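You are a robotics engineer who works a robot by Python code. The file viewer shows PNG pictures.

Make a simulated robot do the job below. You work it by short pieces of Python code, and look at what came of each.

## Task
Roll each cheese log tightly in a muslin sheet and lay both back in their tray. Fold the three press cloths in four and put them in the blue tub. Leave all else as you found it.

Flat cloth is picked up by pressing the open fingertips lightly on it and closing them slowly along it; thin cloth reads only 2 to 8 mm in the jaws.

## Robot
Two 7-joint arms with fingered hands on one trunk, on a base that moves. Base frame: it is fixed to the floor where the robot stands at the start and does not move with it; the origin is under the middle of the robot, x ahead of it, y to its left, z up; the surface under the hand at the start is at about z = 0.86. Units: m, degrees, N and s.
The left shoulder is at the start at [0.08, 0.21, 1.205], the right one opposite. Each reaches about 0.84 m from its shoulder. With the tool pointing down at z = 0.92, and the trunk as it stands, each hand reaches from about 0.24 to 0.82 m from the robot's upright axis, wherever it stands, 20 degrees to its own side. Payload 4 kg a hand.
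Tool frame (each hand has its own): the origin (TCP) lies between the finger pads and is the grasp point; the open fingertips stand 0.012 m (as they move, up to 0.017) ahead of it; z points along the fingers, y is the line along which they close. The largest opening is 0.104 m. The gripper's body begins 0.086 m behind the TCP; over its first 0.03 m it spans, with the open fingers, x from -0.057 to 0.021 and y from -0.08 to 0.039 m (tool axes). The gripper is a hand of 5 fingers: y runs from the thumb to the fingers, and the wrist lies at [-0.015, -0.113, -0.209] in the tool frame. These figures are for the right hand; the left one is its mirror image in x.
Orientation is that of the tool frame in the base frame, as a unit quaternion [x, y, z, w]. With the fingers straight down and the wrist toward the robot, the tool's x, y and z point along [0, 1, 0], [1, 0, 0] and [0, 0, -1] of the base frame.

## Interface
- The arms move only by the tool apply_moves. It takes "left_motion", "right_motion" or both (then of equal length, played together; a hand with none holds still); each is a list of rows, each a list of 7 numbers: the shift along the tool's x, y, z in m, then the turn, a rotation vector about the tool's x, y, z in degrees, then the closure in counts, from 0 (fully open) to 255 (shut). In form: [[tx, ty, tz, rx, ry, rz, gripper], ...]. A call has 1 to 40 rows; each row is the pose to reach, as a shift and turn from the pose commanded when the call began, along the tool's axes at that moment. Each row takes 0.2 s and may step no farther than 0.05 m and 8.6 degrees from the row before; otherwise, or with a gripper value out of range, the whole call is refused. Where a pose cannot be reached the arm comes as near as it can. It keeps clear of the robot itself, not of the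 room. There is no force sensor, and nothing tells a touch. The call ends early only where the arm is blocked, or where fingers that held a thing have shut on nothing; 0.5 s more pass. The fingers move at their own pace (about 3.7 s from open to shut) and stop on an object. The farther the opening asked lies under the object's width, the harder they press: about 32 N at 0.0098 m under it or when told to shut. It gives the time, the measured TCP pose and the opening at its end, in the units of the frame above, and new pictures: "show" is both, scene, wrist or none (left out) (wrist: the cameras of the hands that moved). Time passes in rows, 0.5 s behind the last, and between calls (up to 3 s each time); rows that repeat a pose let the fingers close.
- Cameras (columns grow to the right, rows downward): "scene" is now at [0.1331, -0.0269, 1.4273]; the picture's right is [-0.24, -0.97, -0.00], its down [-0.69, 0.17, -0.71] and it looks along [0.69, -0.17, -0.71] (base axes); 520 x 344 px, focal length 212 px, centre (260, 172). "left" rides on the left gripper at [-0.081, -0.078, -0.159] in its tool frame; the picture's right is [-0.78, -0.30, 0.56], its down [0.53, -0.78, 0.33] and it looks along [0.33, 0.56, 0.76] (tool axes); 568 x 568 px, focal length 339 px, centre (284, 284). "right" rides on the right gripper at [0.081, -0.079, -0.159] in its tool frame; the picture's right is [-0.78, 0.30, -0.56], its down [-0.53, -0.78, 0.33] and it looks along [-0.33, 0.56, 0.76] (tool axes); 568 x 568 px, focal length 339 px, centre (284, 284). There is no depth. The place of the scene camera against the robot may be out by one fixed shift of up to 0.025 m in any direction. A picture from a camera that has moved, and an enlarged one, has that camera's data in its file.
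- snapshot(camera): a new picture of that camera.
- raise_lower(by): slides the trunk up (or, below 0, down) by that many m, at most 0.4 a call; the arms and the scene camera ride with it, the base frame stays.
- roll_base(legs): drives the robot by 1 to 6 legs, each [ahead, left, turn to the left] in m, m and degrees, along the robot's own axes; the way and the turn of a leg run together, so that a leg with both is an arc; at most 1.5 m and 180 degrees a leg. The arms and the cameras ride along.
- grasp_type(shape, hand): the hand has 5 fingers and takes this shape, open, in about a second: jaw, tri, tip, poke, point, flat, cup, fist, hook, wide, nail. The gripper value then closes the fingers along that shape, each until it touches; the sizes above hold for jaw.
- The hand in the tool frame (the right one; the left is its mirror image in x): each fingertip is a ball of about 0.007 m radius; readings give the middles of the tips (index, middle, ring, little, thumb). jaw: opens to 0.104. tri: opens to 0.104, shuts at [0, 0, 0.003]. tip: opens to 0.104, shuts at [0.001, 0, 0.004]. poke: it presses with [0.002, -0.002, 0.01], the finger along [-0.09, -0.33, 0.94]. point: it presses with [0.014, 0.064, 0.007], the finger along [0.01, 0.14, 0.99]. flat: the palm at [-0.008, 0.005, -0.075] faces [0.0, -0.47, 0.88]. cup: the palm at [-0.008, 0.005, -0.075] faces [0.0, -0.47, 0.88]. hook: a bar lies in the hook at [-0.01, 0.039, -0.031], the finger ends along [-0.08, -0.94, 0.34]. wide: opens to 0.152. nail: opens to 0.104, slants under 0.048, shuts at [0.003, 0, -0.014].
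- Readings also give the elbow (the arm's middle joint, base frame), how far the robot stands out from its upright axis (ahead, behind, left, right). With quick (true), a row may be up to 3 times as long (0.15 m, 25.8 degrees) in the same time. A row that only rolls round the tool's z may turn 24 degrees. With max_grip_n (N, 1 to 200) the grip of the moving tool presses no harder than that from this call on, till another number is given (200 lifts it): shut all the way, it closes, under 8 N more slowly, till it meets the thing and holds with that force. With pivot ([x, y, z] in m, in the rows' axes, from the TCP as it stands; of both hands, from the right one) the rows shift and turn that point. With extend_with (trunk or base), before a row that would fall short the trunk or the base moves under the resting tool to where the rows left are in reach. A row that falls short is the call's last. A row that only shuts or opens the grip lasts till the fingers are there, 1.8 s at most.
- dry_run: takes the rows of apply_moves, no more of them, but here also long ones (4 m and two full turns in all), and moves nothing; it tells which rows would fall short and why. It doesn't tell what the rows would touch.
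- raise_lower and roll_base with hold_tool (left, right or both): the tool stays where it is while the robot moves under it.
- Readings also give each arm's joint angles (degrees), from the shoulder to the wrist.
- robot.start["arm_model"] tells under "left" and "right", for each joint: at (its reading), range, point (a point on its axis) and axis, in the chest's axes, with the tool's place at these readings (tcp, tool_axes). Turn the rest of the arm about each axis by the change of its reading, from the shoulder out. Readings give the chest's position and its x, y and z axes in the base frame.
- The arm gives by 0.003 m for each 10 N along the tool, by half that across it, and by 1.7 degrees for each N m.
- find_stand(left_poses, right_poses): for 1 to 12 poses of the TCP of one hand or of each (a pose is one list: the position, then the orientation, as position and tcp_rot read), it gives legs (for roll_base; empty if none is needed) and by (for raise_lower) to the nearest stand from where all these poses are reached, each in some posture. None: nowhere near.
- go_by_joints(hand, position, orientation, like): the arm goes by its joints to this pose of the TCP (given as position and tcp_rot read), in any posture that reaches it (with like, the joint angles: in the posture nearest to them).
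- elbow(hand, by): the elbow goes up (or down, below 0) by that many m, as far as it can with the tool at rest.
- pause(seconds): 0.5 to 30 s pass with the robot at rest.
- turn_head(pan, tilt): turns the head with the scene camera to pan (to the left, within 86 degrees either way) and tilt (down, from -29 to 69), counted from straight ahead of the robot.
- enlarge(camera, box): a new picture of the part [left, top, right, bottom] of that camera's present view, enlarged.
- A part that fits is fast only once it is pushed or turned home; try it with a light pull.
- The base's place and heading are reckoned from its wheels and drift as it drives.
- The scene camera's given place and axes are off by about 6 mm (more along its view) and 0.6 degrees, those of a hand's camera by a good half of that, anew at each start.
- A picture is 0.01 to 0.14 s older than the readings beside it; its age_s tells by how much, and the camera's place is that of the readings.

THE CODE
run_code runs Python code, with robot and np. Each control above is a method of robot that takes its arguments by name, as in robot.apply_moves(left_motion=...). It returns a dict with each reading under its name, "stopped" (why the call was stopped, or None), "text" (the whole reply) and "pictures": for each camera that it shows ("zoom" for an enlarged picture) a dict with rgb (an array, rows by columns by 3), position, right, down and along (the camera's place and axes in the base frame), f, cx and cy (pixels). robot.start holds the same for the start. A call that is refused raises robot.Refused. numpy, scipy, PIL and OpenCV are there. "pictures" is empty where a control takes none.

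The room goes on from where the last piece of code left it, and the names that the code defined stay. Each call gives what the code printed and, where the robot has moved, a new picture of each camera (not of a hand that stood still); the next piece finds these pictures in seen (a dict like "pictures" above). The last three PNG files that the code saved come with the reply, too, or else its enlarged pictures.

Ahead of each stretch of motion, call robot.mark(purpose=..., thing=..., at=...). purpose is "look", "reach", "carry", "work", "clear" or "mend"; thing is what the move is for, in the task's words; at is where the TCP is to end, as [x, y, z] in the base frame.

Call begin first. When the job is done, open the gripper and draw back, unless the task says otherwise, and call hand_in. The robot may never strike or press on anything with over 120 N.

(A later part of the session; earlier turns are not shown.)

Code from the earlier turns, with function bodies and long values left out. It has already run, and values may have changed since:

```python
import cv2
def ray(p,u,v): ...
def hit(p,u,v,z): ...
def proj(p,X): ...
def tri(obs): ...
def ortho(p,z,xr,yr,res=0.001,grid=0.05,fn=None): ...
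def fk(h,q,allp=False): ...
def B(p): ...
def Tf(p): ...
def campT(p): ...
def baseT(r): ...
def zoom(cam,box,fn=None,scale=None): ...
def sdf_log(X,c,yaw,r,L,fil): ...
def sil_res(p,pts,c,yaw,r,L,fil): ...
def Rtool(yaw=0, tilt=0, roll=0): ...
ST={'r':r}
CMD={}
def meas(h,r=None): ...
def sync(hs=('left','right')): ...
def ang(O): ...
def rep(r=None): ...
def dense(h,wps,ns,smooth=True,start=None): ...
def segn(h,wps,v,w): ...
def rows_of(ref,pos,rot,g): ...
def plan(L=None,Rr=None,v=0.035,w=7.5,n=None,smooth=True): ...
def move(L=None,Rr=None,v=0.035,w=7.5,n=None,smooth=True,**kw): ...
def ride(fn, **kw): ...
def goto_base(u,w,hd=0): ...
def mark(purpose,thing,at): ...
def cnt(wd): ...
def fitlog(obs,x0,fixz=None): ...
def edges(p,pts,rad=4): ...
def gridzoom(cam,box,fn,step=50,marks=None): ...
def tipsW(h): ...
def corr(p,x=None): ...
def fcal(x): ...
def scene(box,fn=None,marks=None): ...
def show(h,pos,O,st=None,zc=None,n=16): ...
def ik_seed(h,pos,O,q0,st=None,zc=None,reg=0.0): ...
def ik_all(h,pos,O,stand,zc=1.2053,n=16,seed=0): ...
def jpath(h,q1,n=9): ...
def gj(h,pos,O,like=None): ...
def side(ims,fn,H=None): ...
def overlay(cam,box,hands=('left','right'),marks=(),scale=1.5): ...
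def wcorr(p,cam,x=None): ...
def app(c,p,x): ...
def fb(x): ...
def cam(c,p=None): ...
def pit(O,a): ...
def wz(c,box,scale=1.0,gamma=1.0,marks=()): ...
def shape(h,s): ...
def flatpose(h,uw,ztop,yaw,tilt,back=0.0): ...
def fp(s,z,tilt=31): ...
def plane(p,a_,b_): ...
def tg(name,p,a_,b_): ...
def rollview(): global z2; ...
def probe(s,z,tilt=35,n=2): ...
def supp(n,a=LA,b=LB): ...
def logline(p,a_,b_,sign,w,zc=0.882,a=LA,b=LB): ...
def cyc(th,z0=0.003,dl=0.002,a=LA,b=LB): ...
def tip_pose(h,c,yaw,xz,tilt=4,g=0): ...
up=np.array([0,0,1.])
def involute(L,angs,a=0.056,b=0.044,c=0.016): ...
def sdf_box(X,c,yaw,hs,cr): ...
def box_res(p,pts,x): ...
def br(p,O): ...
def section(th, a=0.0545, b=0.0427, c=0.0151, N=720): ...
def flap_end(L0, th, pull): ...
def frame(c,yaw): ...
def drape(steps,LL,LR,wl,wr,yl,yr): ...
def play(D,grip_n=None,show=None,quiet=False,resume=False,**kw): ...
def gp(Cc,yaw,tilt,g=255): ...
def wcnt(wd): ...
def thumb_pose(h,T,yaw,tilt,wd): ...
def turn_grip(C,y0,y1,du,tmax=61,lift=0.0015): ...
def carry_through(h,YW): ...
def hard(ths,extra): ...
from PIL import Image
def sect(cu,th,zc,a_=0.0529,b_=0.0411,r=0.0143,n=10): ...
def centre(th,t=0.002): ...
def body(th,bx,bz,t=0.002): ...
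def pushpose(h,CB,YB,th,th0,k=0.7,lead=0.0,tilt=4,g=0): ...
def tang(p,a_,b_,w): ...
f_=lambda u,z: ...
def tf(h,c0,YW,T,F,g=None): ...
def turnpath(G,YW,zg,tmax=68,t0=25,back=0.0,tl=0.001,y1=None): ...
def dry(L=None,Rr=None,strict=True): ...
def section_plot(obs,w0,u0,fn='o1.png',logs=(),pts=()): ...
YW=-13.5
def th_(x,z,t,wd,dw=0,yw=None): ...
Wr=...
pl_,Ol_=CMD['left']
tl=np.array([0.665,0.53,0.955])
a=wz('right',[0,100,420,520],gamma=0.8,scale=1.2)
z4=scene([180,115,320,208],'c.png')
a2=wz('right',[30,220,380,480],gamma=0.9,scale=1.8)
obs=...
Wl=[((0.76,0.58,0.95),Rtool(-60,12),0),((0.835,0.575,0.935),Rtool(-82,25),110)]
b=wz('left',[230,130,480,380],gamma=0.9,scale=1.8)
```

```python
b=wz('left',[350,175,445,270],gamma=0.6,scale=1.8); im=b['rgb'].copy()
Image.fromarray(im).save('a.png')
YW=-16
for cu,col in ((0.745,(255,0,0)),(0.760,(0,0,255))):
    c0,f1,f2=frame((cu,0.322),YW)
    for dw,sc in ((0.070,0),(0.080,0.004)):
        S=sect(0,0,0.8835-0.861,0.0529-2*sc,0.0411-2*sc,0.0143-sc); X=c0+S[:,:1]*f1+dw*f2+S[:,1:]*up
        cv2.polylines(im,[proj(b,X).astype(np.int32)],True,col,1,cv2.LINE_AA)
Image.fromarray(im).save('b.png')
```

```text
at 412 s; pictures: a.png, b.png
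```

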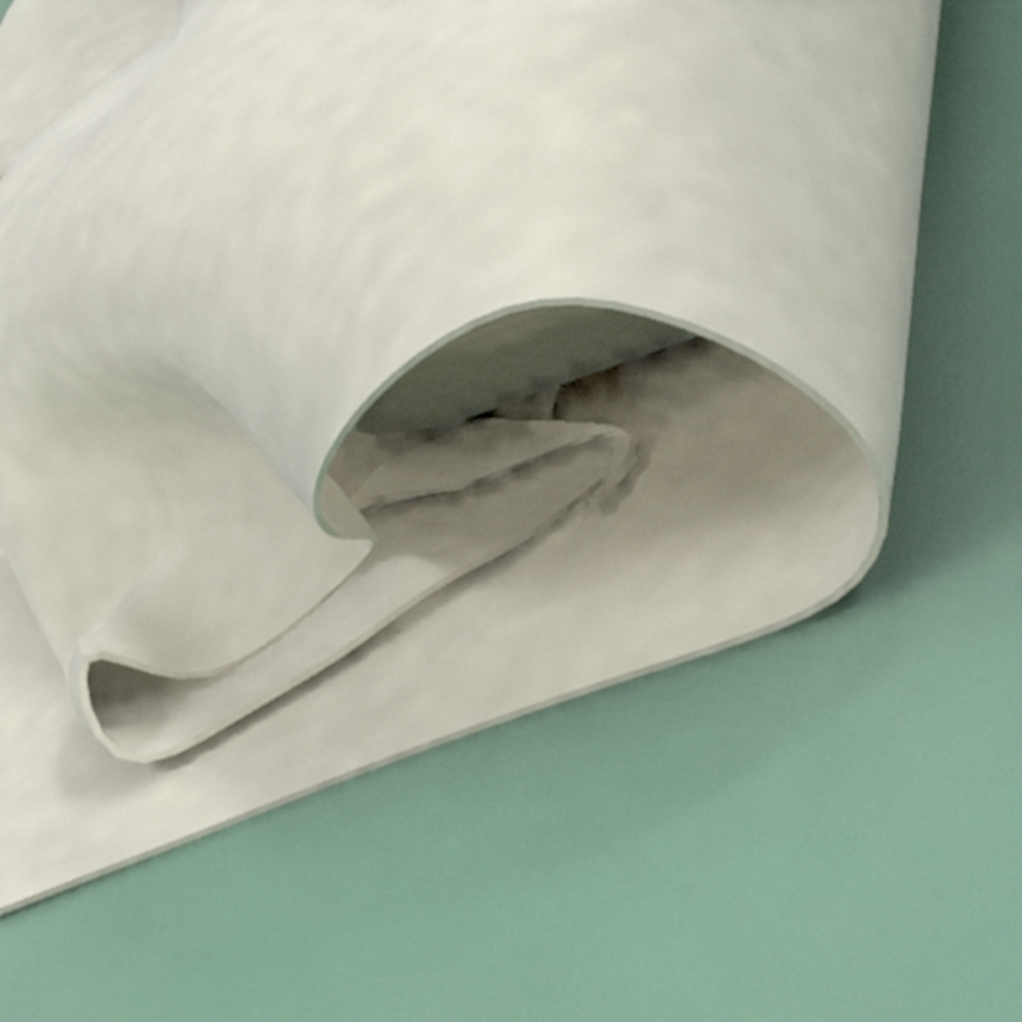

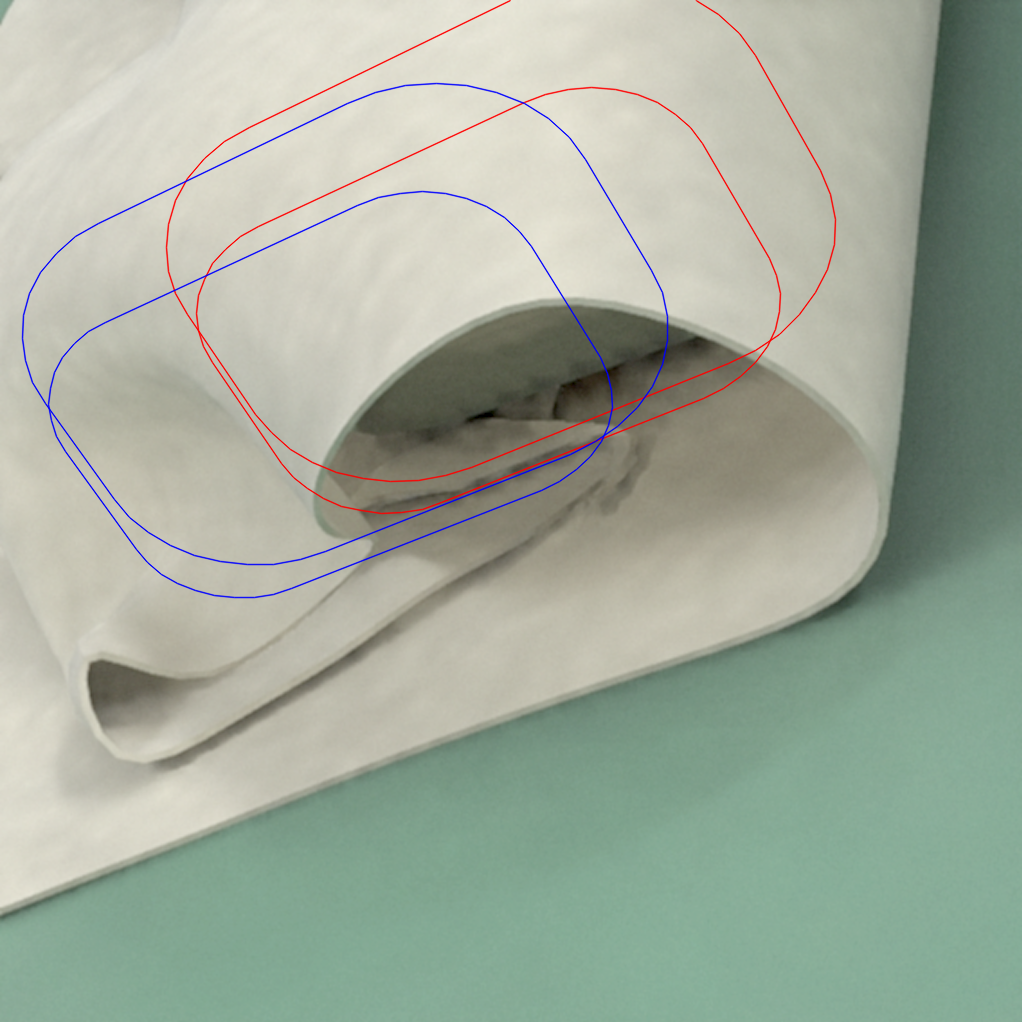

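```python
YW=-16; cc,f1,f2=frame((0.744,0.318),YW); c0=cc-0.033*f2; G=c0*[1,1,0]
Wr=[thumb_pose('right',G-0.020*f1+0.02*f2+0.930*up,YW+1,8,0.080),tf('right',c0,YW,(-0.047,0.900),(0.030,0.925)),tf('right',c0,YW,(-0.046,0.8735),(0.022,0.913))]
Wg=[gp(G-0.002*f1+0.8875*up,YW,26,wcnt(0.058)),gp(G-0.001*f1+0.8862*up,YW,25,255)]
Wt=turnpath(G-0.001*f1,YW,0.8860,tl=0.002)
CB=(cc+0.031*f1+0.028*f2)[:2]; YB=-12
P0=pushpose('left',CB,YB,60,60,k=0.85); print(P0[0])
SB=((0.70,0.525,0.95),Rtool(-25,4),0)
WlA=[((0.78,0.57,0.955),Rtool(-60,15),60),((0.72,0.54,0.955),Rtool(-35,6),0),SB]
WlB=[SB,((0.69,0.50,0.945),Rtool(-22,4),0),((0.672,0.44,0.922),Rtool(-16,4),0),(P0[0]-0.022*f1+0.015*f2+0.008*up,P0[1],0),(P0[0]-0.006*f1,P0[1],0)]
r=dry(L=WlA+[SB,SB]+WlB+[P0],Rr=Wr+Wg+Wt+[Wt[-1]],strict=False)
```

```text
[0.6901 0.3446 0.8848]
every row is in reach
at 412 s; pictures: scene
```

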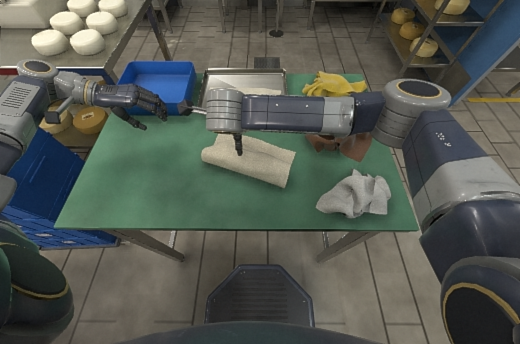

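```python
mark('reach','cheese log roll 2',Wg[-1][0])
move(L=WlA,Rr=Wr,n=[4,4,4],resume=True)
move(Rr=Wg,n=[3,1],grip_n=12); T_=tipsW('right'); print(np.round(T_,4))
print('span',np.linalg.norm(np.array([((T_[0]+T_[1])/2-T_[4])@f1,((T_[0]+T_[1])/2-T_[4])[2]])),'along',[round((t-c0)@f1,4) for t in T_])
a=wz('right',[0,100,420,520],gamma=0.8,scale=1.2); b=wz('left',[190,0,530,340],gamma=1.1,scale=1.2); side([a['rgb'],b['rgb']],'o1.png',H=682)
```

```text
t=414.8 stopped: None base [0.3012 0.2609 1.    ] chest z 1.205
  left [0.7    0.5259 0.9499] ytr [-24.9   4.1  -0.3] err mm [ 0.   0.9 -0.1] w 0.0981 elbow [0.35 0.77 1.18] q [  91   85 -101  123   72  -43   11]
  right [0.7212 0.2898 0.8962] ytr [-15.8  30.1  -0.1] err mm [-0.7 -0.2  0.4] w 0.0653 elbow [0.67 0.1  1.14] q [ -12   76 -119   99   25 -115  136]
t=416.1 stopped: None base [0.3012 0.2609 1.    ] chest z 1.205
  left [0.6998 0.5257 0.9501] ytr [-25.    4.   -0.2] err mm [-0.2  0.7  0.1] w 0.0981 elbow [0.35 0.77 1.18] q [  91   85 -101  123   72  -43   11]
  right [0.7313 0.2865 0.8899] ytr [-15.8  25.   -0.1] err mm [-1.4 -0.4  1. ] w 0.0546 elbow [0.68 0.08 1.15] q [  -8   77 -117   99   26 -110  133]
[[0.7655 0.2829 0.9012]
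 [0.76   0.2663 0.9014]
 [0.7543 0.2517 0.905 ]
 [0.7429 0.2398 0.9145]
 [0.7025 0.294  0.8733]]
span 0.06917538361923899 along [np.float64(0.0303), np.float64(0.0296), np.float64(0.0282), np.float64(0.0205), np.float64(-0.0333)]
at 416 s; pictures: scene, right, left, o1.png
```

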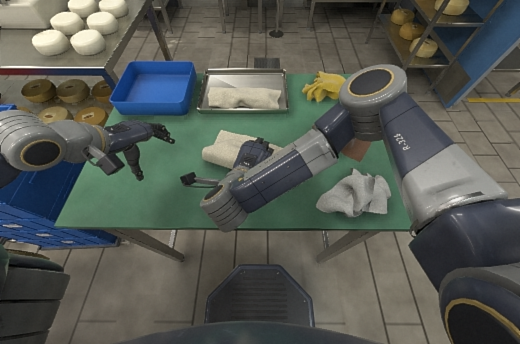

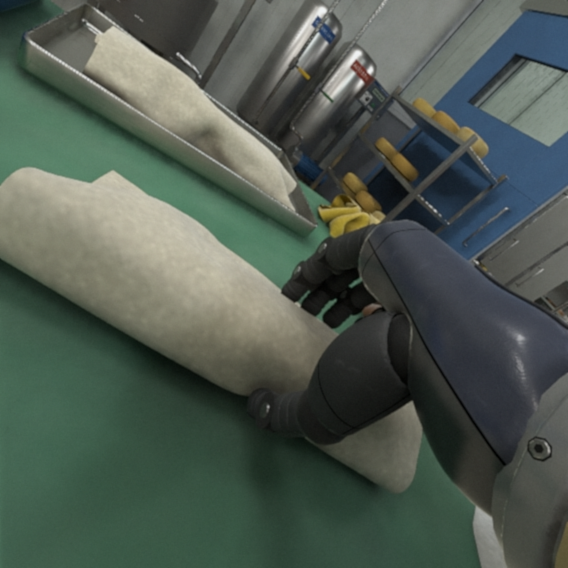

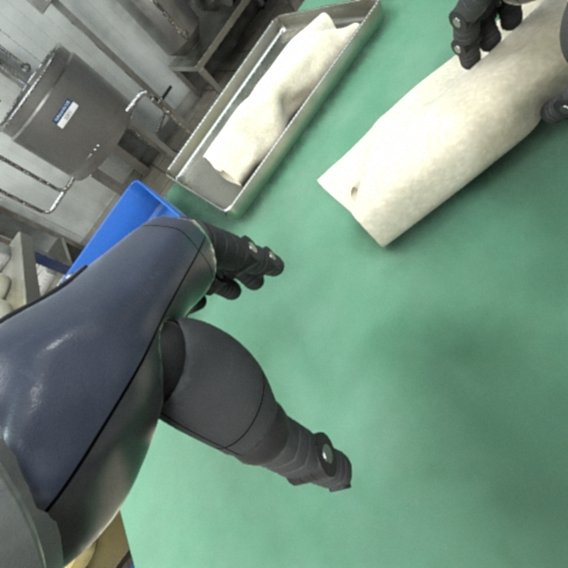

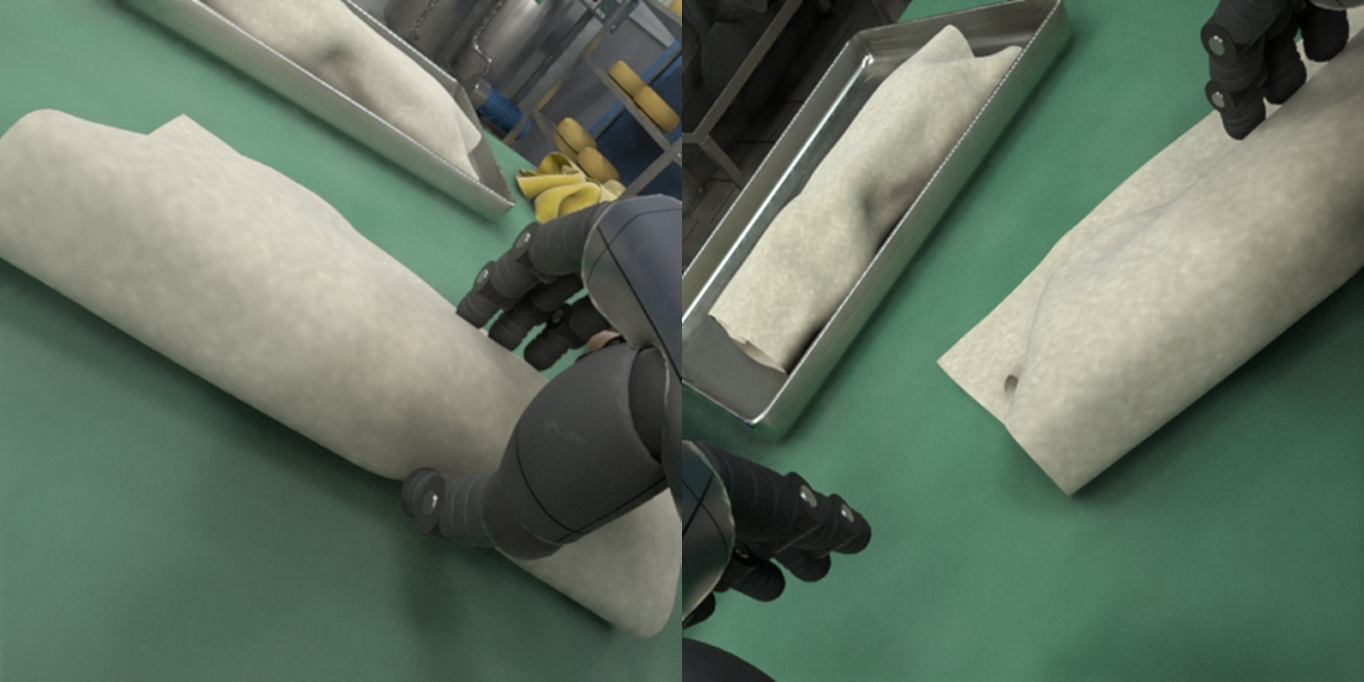

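```python
Wt=turnpath(G-0.001*f1,YW,0.8850,tl=0.002)
Wt=[(p+0.0016*(i/4)*up,O,g) for i,(p,O,g) in enumerate(Wt)]
dry(L=WlB+[P0],Rr=Wt+[Wt[-1]])
mark('work','roll cheese log 2 in its muslin',Wt[-1][0])
move(L=WlB+[P0],Rr=Wt+[Wt[-1]],n=[2,2,2,2,2,2],resume=True)
print(np.round(tipsW('right'),4)); print(np.round(tipsW('left'),4))
p,O=CMD['right']
Wr=[(p-0.005*O[:,1]-0.002*O[:,2],O,wcnt(0.068)),
    (p+0.020*f1-0.004*f2+0.034*up,Rtool(YW,-35),wcnt(0.074)),
    (p+0.018*f1-0.045*f2+0.080*up,Rtool(YW+6,-22),wcnt(0.074)),
    ((0.765,0.130,1.010),Rtool(8,-5),wcnt(0.074))]
mark('clear','cheese log roll 2',Wr[-1][0])
move(Rr=Wr,n=[3,3,2,3],resume=True)
print(np.round(tipsW('left'),4))
a=wz('left',[140,0,520,380],scale=1.2); b=wz('right',[0,130,320,450],scale=1.2); side([a['rgb'],b['rgb']],'o1.png',H=682)
z4=scene([180,115,320,208],'c.png')
```

```text
every row is in reach
t=419.2 stopped: None base [0.3012 0.2609 1.    ] chest z 1.206
  left [0.6897 0.3449 0.8859] ytr [-11.6   4.3   0. ] err mm [-0.4  0.4  1.1] w 0.0974 elbow [0.5  0.67 1.02] q [  52   50 -108  126   12  -81   63]
  right [0.7682 0.2754 0.8995] ytr [-16.  -43.1   0. ] err mm [ 0.8 -1.6  1.3] w 0.0522 elbow [ 0.67 -0.02  1.14] q [ 10  77 -86  66  82 -90  72]
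[[0.7922 0.2735 0.8718]
 [0.7871 0.258  0.8731]
 [0.7823 0.2433 0.8774]
 [0.7873 0.2265 0.8878]
 [0.7445 0.2844 0.9194]]
[[0.746  0.3276 0.8874]
 [0.7477 0.345  0.8862]
 [0.754  0.3591 0.8904]
 [0.7512 0.3756 0.9086]
 [0.6312 0.356  0.8806]]
t=422.3 stopped: None base [0.3012 0.2609 1.    ] chest z 1.206
  left [0.6906 0.3444 0.8851] ytr [-11.8   4.1  -0. ] err mm [ 0.5 -0.1  0.3] w 0.0978 elbow [0.5  0.67 1.02] q [  52   50 -108  125   12  -81   62]
  right [0.7648 0.1292 1.0106] ytr [ 8.2 -5.   0. ] err mm [-0.2 -0.8  0.6] w 0.0731 elbow [ 0.57 -0.18  1.21] q [ 48  90 -85 114  65 -78  61]
[[0.7469 0.3269 0.8864]
 [0.751  0.3432 0.8859]
 [0.755  0.3584 0.8893]
 [0.7524 0.3749 0.9075]
 [0.6322 0.3571 0.8805]]
at 423 s; pictures: scene, right, left, o1.png, c.png
```

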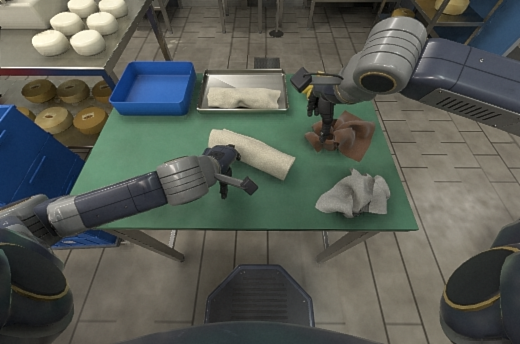

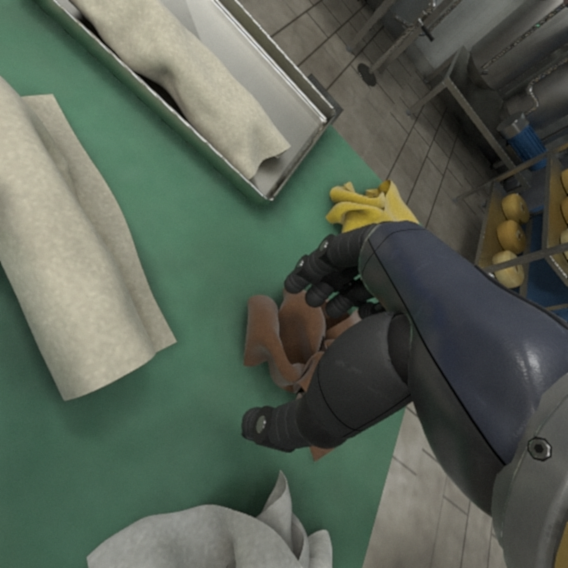

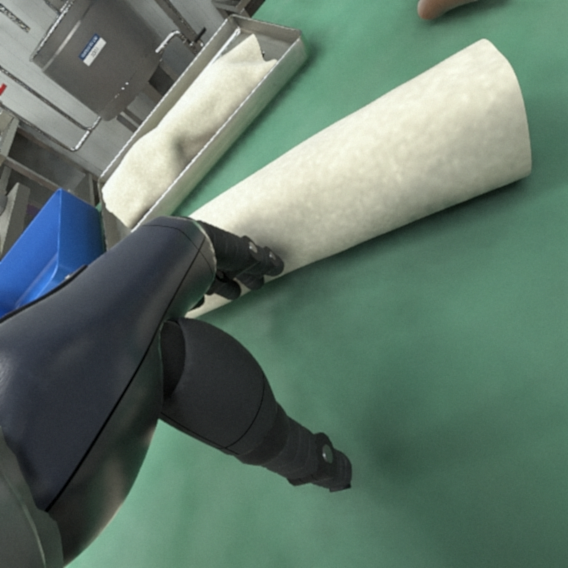

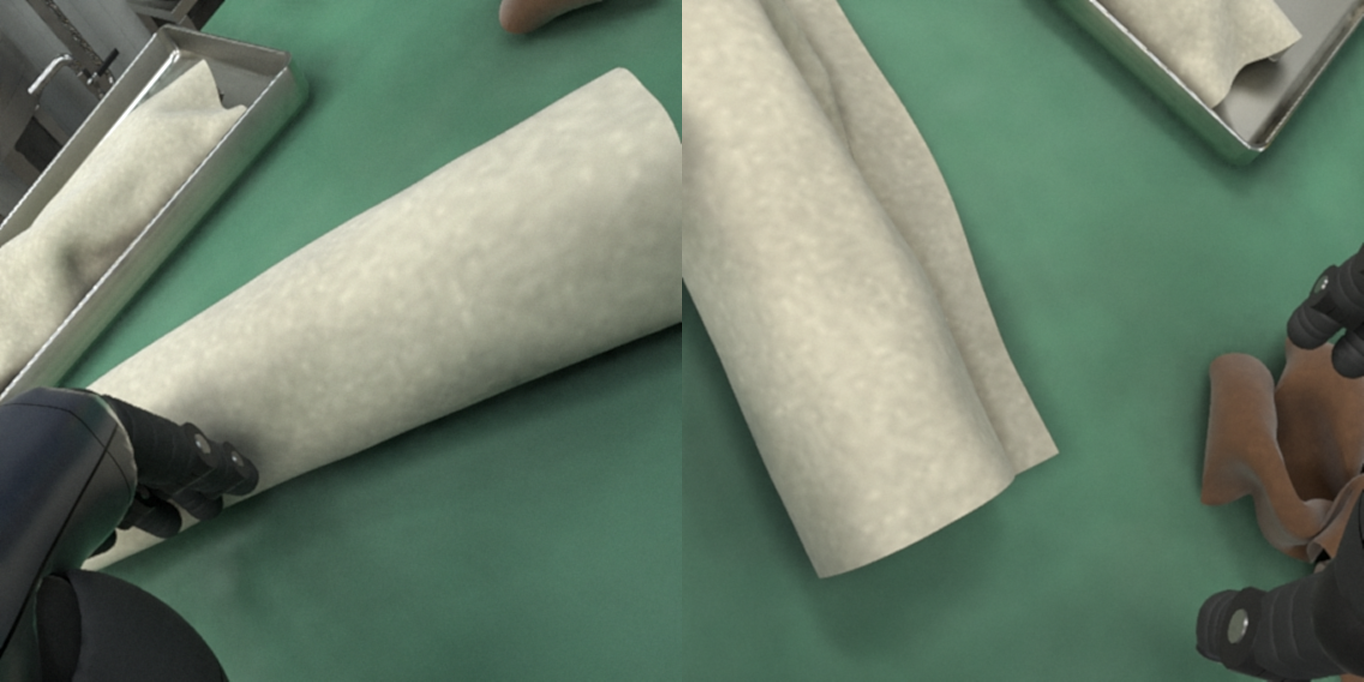

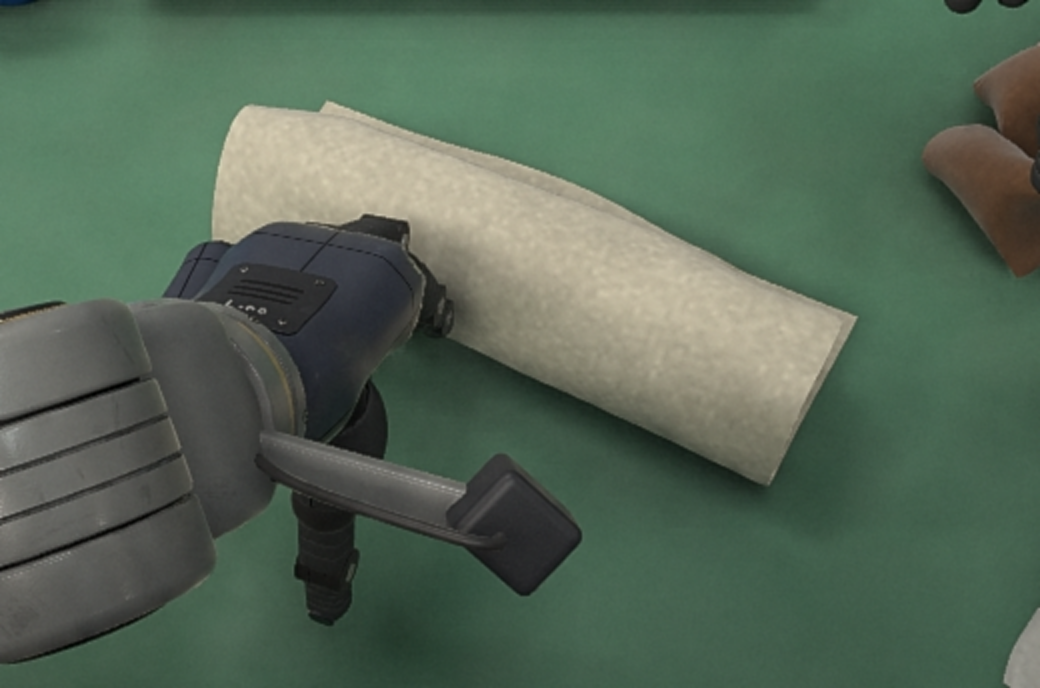

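```python
rep()
obs=[('Ltop',a,(200,315),(400,195)),('Lbot',a,(270,485),(450,410)),('Rnear',b,(10,300),(70,420)),('Rfar',b,(170,155),(235,265)),('Snear',z4,(460,345),(600,408)),('Sfar',z4,(500,172),(660,230))]
T_=tipsW('left'); section_plot(obs,0.30,0.775,logs=[(90,0.768),(60,0.765),(0,0.765)],pts=[T_[0]-[0.027*0.44,0,0]])
ortho(b,0.885,(0.66,0.90),(0.14,0.46),res=0.0004,grid=0.02,fn='b.png')
ortho(z4,0.885,(0.66,0.90),(0.14,0.46),res=0.0004,grid=0.02,fn='c.png')
```

```text
t=422.3 stopped: None base [0.3012 0.2609 1.    ] chest z 1.206
  left [0.6906 0.3444 0.8851] ytr [-11.8   4.1  -0. ] err mm [ 0.5 -0.1  0.3] w 0.0978 elbow [0.5  0.67 1.02] q [  52   50 -108  125   12  -81   62]
  right [0.7648 0.1292 1.0106] ytr [ 8.2 -5.   0. ] err mm [-0.2 -0.8  0.6] w 0.0731 elbow [ 0.57 -0.18  1.21] q [ 48  90 -85 114  65 -78  61]
Ltop yaw -27.3
Lbot yaw -26.2
Rnear yaw -25.9
Rfar yaw -22.0
Snear yaw -26.7
Sfar yaw -23.5
at 423 s; pictures: o1.png, b.png, c.png
```

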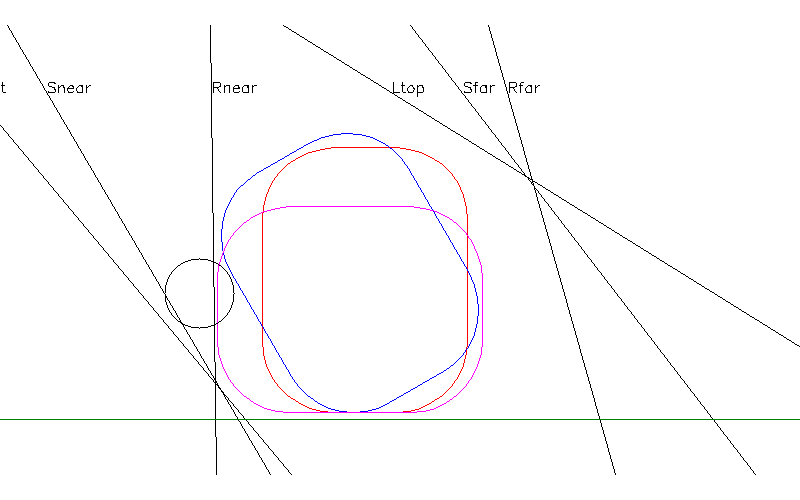

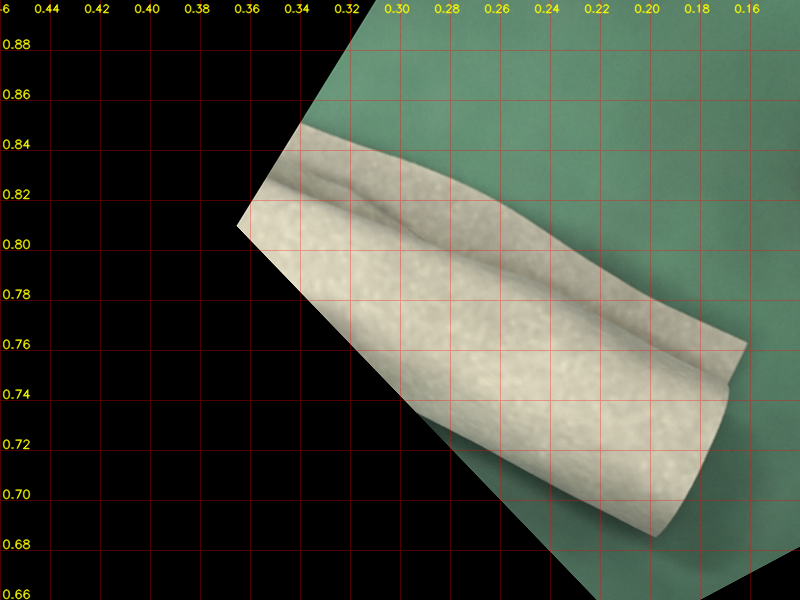

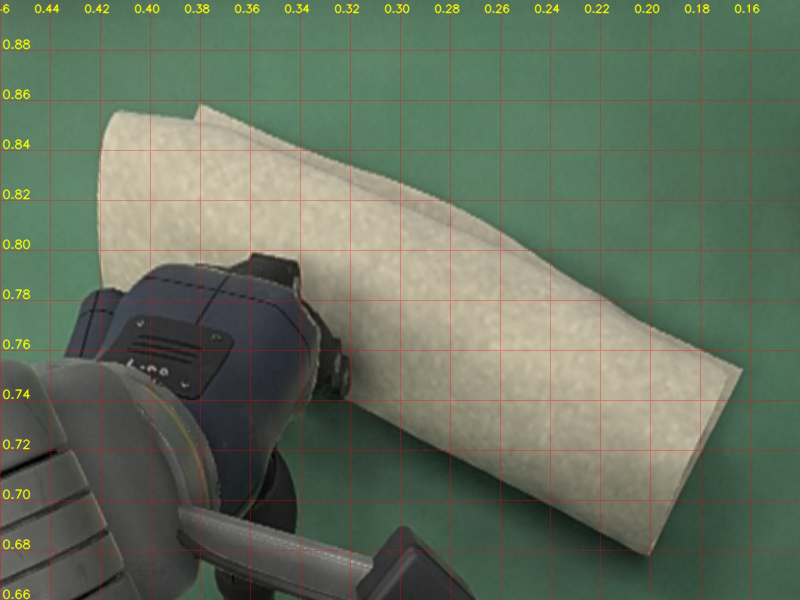

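```python
YB=-23.0; CB=np.array([0.7775,0.301])
Wl=[pushpose('left',CB,YB,90,90,k=0.6,lead=-0.006)]+[pushpose('left',CB,YB,t,90,k=0.6,lead=l) for t,l in [(100,0.002),(112,0.003),(125,0.003),(140,0.003),(152,0.002)]]
for w_ in Wl: print((w_[0]+w_[1]@[0.011,0.06,0.004]).round(4))
dry(L=Wl)
mark('work','roll cheese log 2 in its muslin',Wl[-1][0])
move(L=Wl,n=[3,2,2,2,1,1])
print(np.round(tipsW('left'),4))
a=wz('left',[140,20,568,448],scale=1.2); b=wz('right',[0,90,320,410],scale=1.2); side([a['rgb'],b['rgb']],'o1.png',H=682)
z4=scene([180,105,320,198],'c.png')
```

```text
[0.7445 0.315  0.8967]
[0.7581 0.3092 0.9027]
[0.7677 0.3052 0.9088]
[0.7783 0.3007 0.9139]
[0.7915 0.2951 0.9174]
[0.8016 0.2908 0.9183]
every row is in reach
t=427.8 stopped: None base [0.3012 0.2609 1.    ] chest z 1.206
  left [0.7417 0.3041 0.9191] ytr [-22.7   3.9   0.1] err mm [-0.2 -0.1  1. ] w 0.0959 elbow [0.56 0.65 1.05] q [ 39  58 -92 116  29 -76  51]
  right [0.7644 0.1285 1.0102] ytr [ 8.1 -5.   0. ] err mm [-0.6 -1.5  0.2] w 0.0731 elbow [ 0.57 -0.18  1.21] q [ 48  90 -85 114  65 -78  61]
[[0.7939 0.2761 0.9197]
 [0.8007 0.2914 0.9197]
 [0.8075 0.3056 0.9231]
 [0.8081 0.3222 0.9414]
 [0.6867 0.3275 0.9147]]
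at 429 s; pictures: scene, left, o1.png, c.png
```

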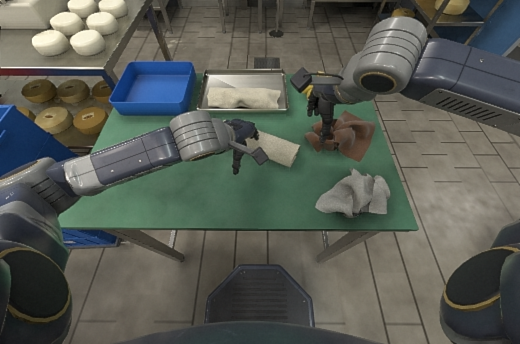

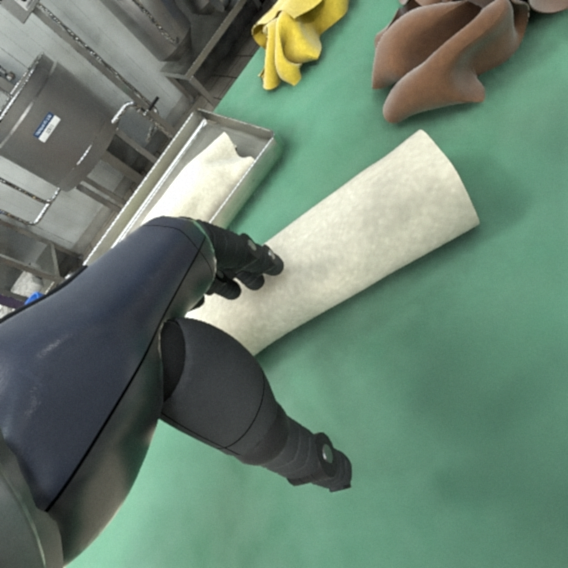

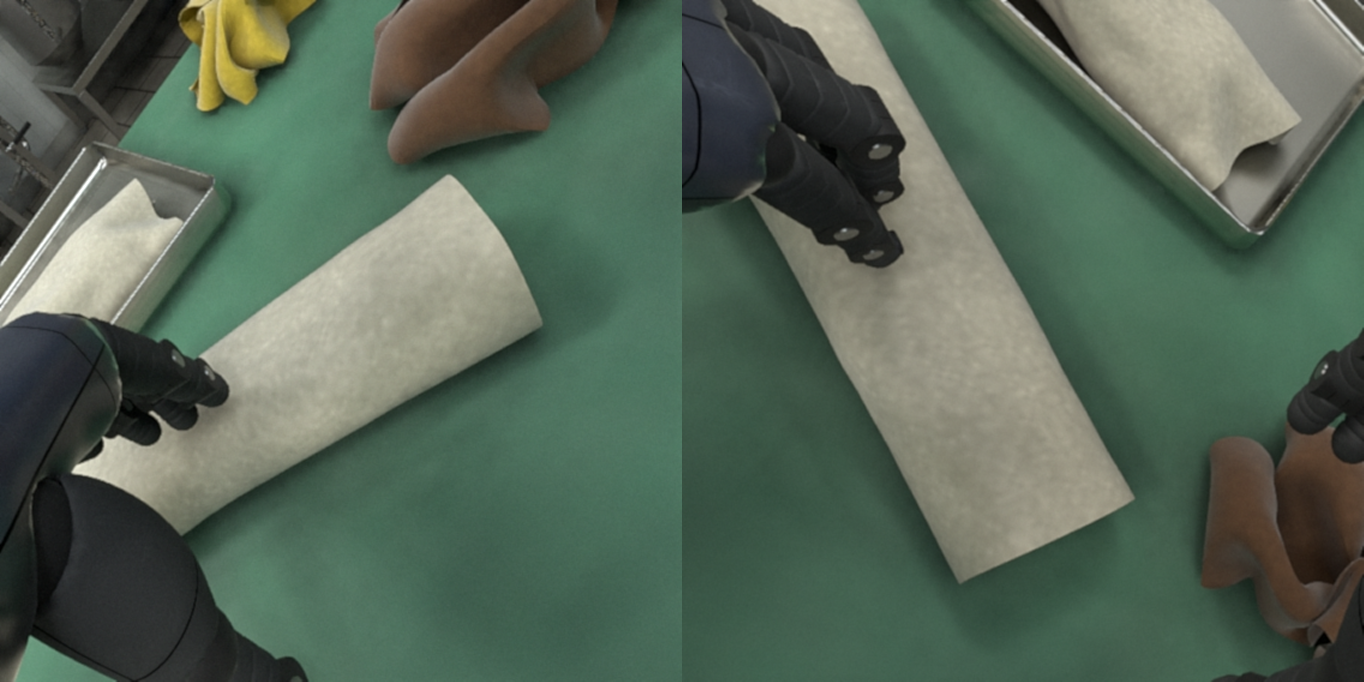

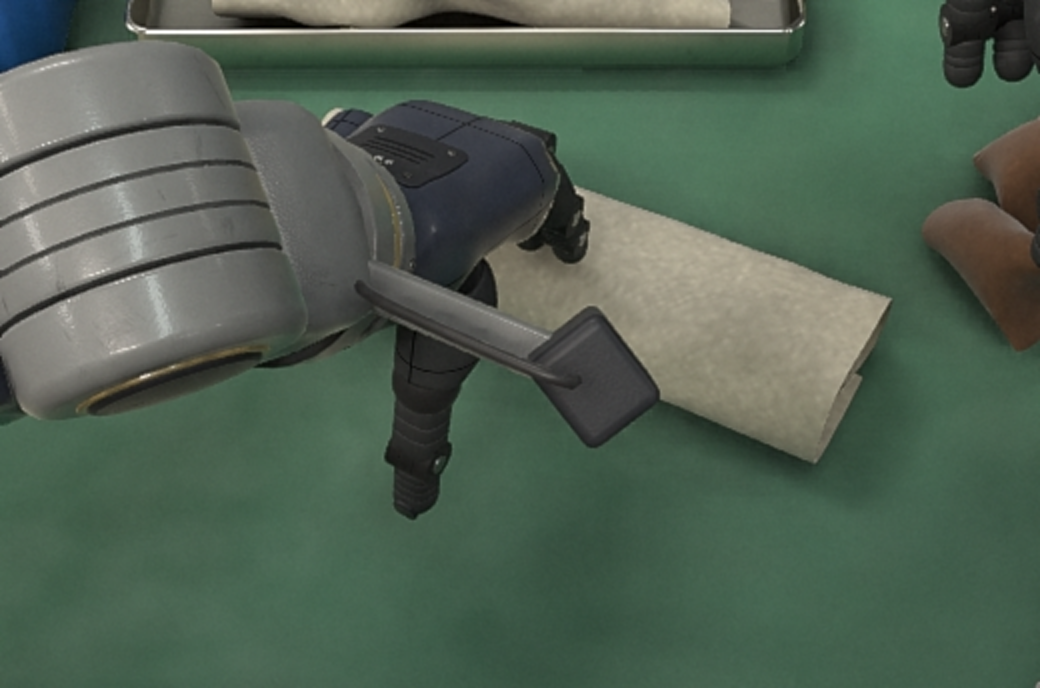

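```python
obs=[('Ltop',a,(210,352),(340,256)),('Lbot',a,(250,492),(430,390)),('Rnear',b,(100,255),(190,410)),('Rfar',b,(260,150),(360,335)),('Snear',z4,(665,402),(760,440)),('Sfar',z4,(590,190),(740,247))]
section_plot(obs,0.27,0.81,logs=[(0,0.812)])
o1=ortho(b,0.89,(0.70,0.92),(0.12,0.44),res=0.0004,grid=0.02); Image.fromarray(o1).save('b.png')
print('right end',tri([(a,542,323),(b,278,582)]),tri([(a,449,175),(b,452,498)]),'left corner',hit(z4,332,110,0.90))
z3=scene([185,50,305,130],'c.png')
```

```text
Ltop yaw -23.0
Lbot yaw -24.8
Rnear yaw -22.7
Rfar yaw -24.0
Snear yaw -24.9
Sfar yaw -25.4
right end (array([0.7311, 0.1776, 0.8653]), [array([-1.7,  0.4]), array([0.1, 1.5])]) (array([0.79  , 0.147 , 0.8945]), [array([-2.9,  1.1]), array([0.4, 2.8])]) left corner [0.8812 0.3778 0.9   ]
at 431 s; pictures: o1.png, b.png, c.png
```

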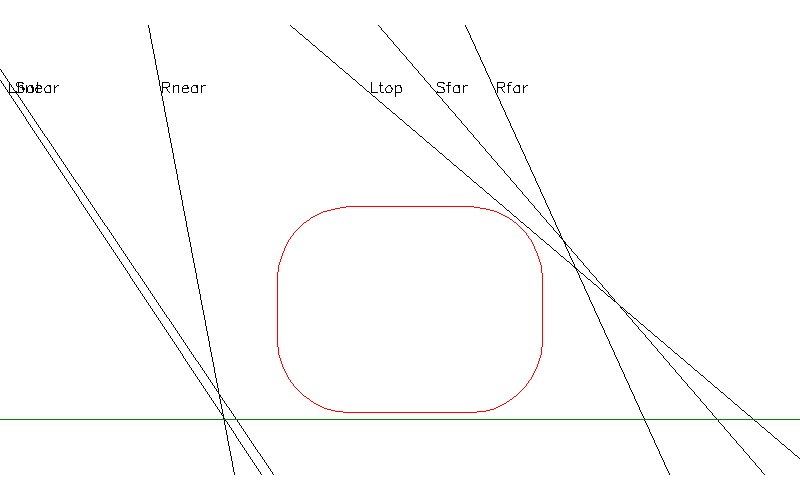

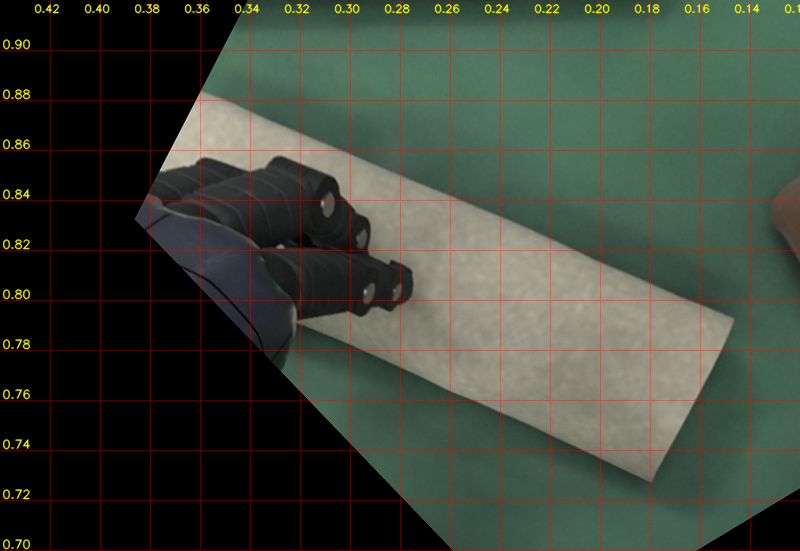

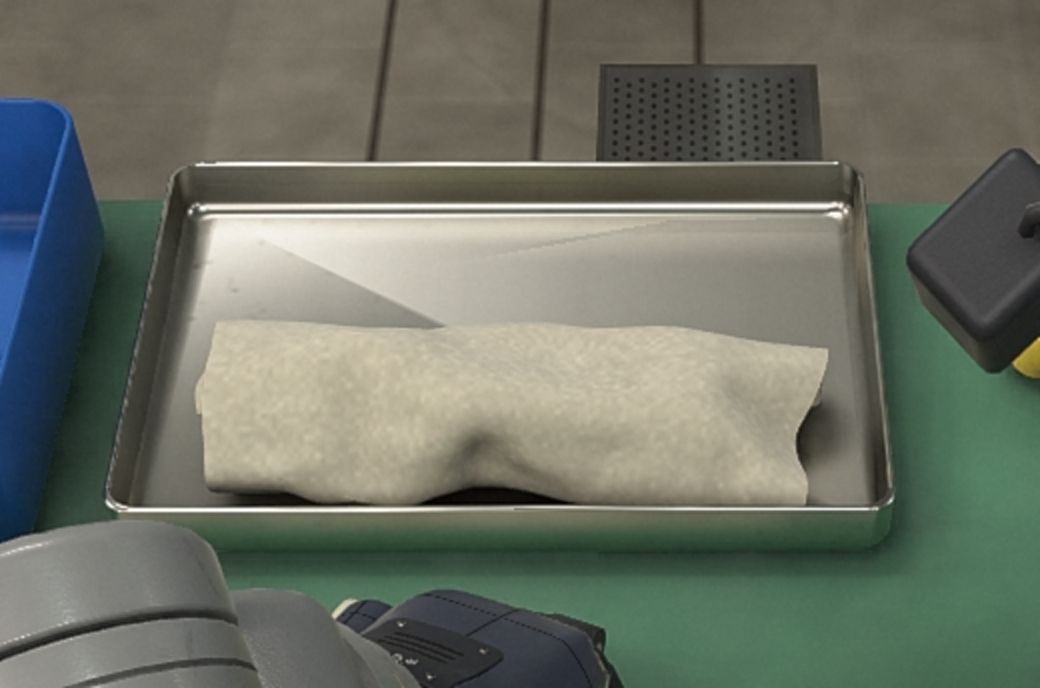

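```python
YW=-24.0; c0,f1,f2=frame((0.8145,0.279),YW); C=c0*[1,1,0]+0.8800*up
Wl=[(C-0.045*f1+0.018*f2+0.052*up,Rtool(YW,4),20),gp(C+0.042*up-0.002*f1,YW,5,wcnt(0.085)),gp(C-0.002*f1,YW,5,wcnt(0.080))]
Wr=[((0.755,0.085,1.02),Rtool(14,-3),None),((0.745,0.03,1.03),Rtool(20,0),None),((0.74,0.0,1.03),Rtool(24,0),None)]
Wc=[gp(C+0.03*up,YW,5),gp((0.90,0.305,0.965),-12,12),gp((1.02,0.326,0.978),-2,22),gp((1.106,0.330,0.955),0,26),gp((1.108,0.330,0.916),0,26),gp((1.096,0.330,0.894),0,21),gp((1.080,0.330,0.8855),0,13)]
dry(L=Wl+Wc,Rr=Wr+[Wr[-1]]*len(Wc))
mark('reach','cheese log roll 2',Wl[-1][0])
move(L=Wl,Rr=Wr,n=[2,3,3])
move(L=[gp(C-0.0005*f1,YW,5,wcnt(0.06)),gp(C-0.0005*f1,YW,5,255)],n=[2,1],grip_n=15)
T_=tipsW('left'); print(np.round(T_,4),[round((t-c0)@f1,4) for t in T_])
if 0.048<ST['r']['left_width']<0.068:
    mark('carry','cheese log roll 2',(1.08,0.33,0.888))
    move(L=Wc[:2],n=[3,4])
z3=scene([175,55,315,148],'c.png')
```

```text
every row is in reach
t=435.4 stopped: None base [0.3012 0.2609 0.9   ] chest z 1.205
  left [0.8123 0.2805 0.8838] ytr [-23.9   4.7   0.1] err mm [-0.2  0.5  0.8] w 0.0785 elbow [0.58 0.62 1.05] q [ 31  58 -89  98  30 -64  46]
  right [ 0.74   -0.0002  1.0298] ytr [24.   0.1  0.1] err mm [-0.  -0.2 -0.2] w 0.0731 elbow [ 0.41 -0.25  1.18] q [ 81  85 -78 117  83 -66  13]
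t=436.9 stopped: None base [0.3012 0.2609 1.    ] chest z 1.205
  left [0.814  0.2803 0.8833] ytr [-24.1   4.8   0.2] err mm [0.2 1.  0.3] w 0.0534 elbow [0.58 0.62 1.05] q [ 31  58 -89  98  30 -64  46]
  right [ 0.7398 -0.0002  1.03  ] ytr [24.   0.1  0.1] err mm [-0.2 -0.2  0. ] w 0.0731 elbow [ 0.41 -0.25  1.18] q [ 81  85 -78 117  83 -66  13]
[[0.844  0.26   0.882 ]
 [0.8502 0.2773 0.8826]
 [0.857  0.2907 0.8859]
 [0.8595 0.306  0.8977]
 [0.7817 0.2933 0.8773]] [np.float64(0.0346), np.float64(0.0333), np.float64(0.0341), np.float64(0.0301), np.float64(-0.0358)]
t=439.2 stopped: None base [0.3012 0.2609 1.    ] chest z 1.205
  left [0.8998 0.3058 0.9682] ytr [-12.1  12.1  -0.1] err mm [0.4 0.7 0.3] w 0.0529 elbow [0.61 0.61 1.09] q [ 26  68 -79  91  30 -67  51]
  right [ 0.7399 -0.0002  1.03  ] ytr [24.   0.1  0.1] err mm [-0.1 -0.2  0. ] w 0.0731 elbow [ 0.41 -0.25  1.18] q [ 81  85 -78 117  83 -66  13]
at 439 s; pictures: scene, right, left, c.png
```

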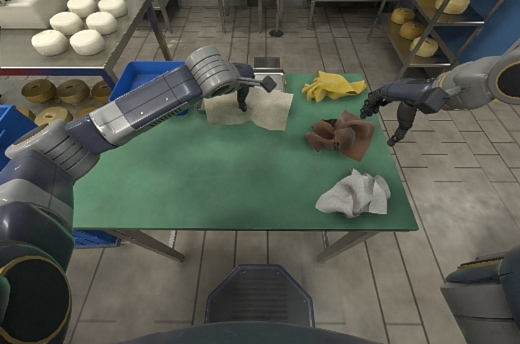

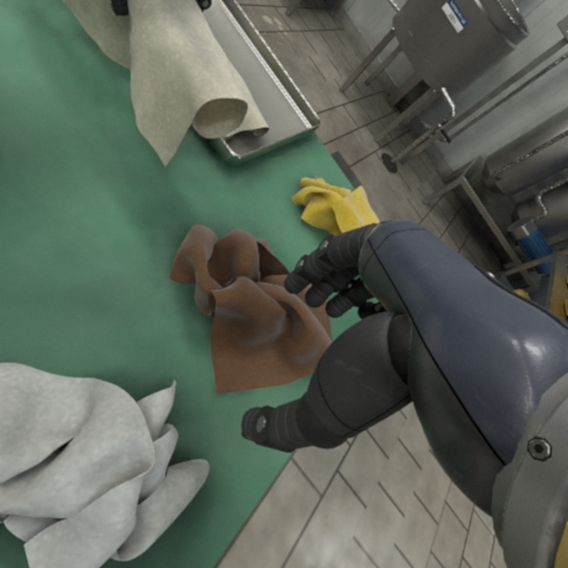

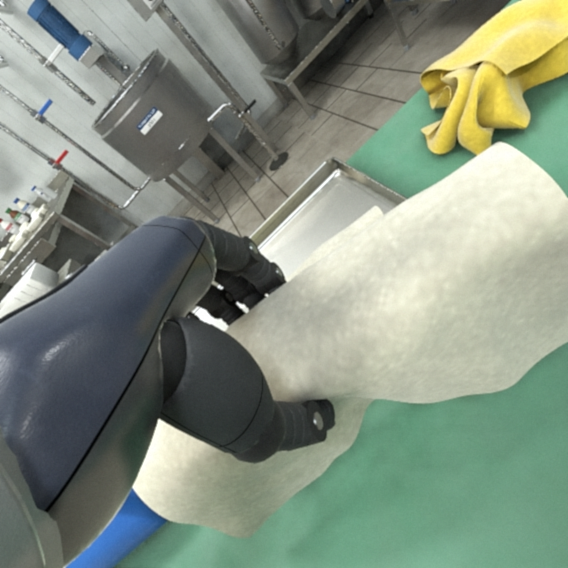

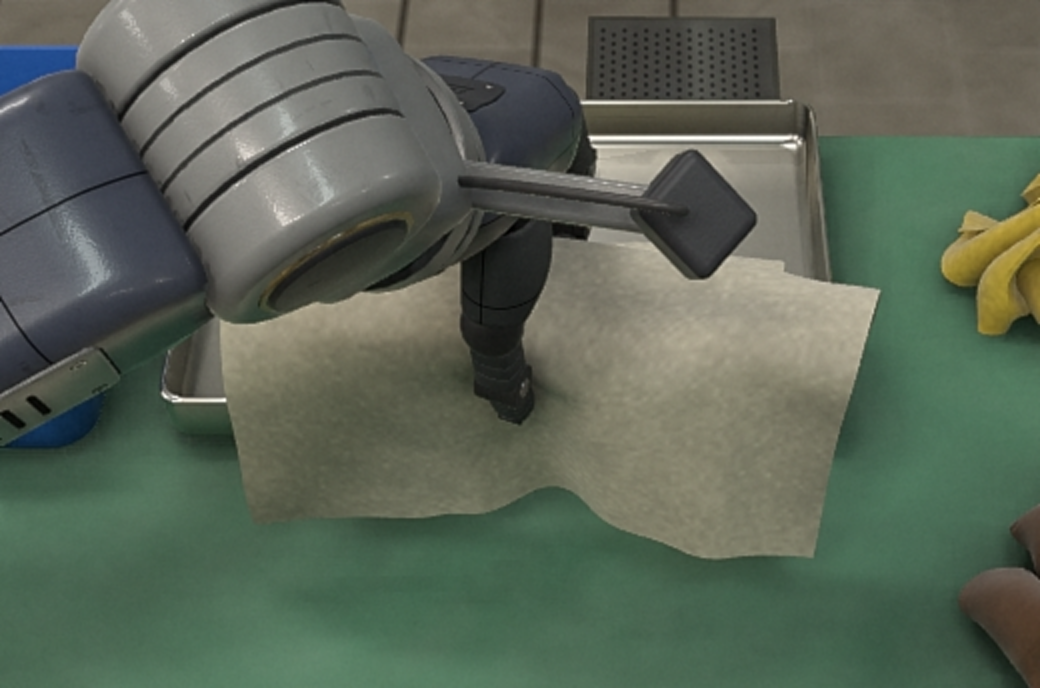

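```python
pr=cam('right'); pl=cam('left'); p,O=meas('left')
A_=tri([(z3,815,557),(pr,165,165)]); B_=tri([(z3,255,521),(pl,245,537)]); C_=tri([(z3,555,487),(pr,130,68)]); D_=tri([(z3,879,291),(pr,247,106)])
f1=np.array([np.cos(np.radians(-12)),np.sin(np.radians(-12)),0]); f2=np.array([-f1[1],f1[0],0])
for q in (A_,B_,C_,D_): print(q, np.round([(q[0]-p)@f1,(q[0]-p)@f2,(q[0]-p)[2]],3))
b=wz('right',[110,20,300,190],gamma=0.8,scale=1.6); Image.fromarray(b['rgb']).save('b.png')
```

```text
(array([0.8496, 0.19  , 0.8905]), [array([-0. ,  0.2]), array([ 0.1, -0. ])]) [-0.025 -0.124 -0.078]
(array([0.8662, 0.4257, 0.8912]), [array([-1.4, -1.8]), array([1.4, 0.4])]) [-0.058  0.11  -0.077]
(array([0.8826, 0.2991, 0.8965]), [array([-0.2, -2.5]), array([-0.7,  0.7])]) [-0.015 -0.01  -0.072]
(array([0.8979, 0.1734, 0.9848]), [array([-0.3,  2.2]), array([ 0.7, -0.5])]) [ 0.026 -0.13   0.017]
at 440 s; pictures: b.png
```

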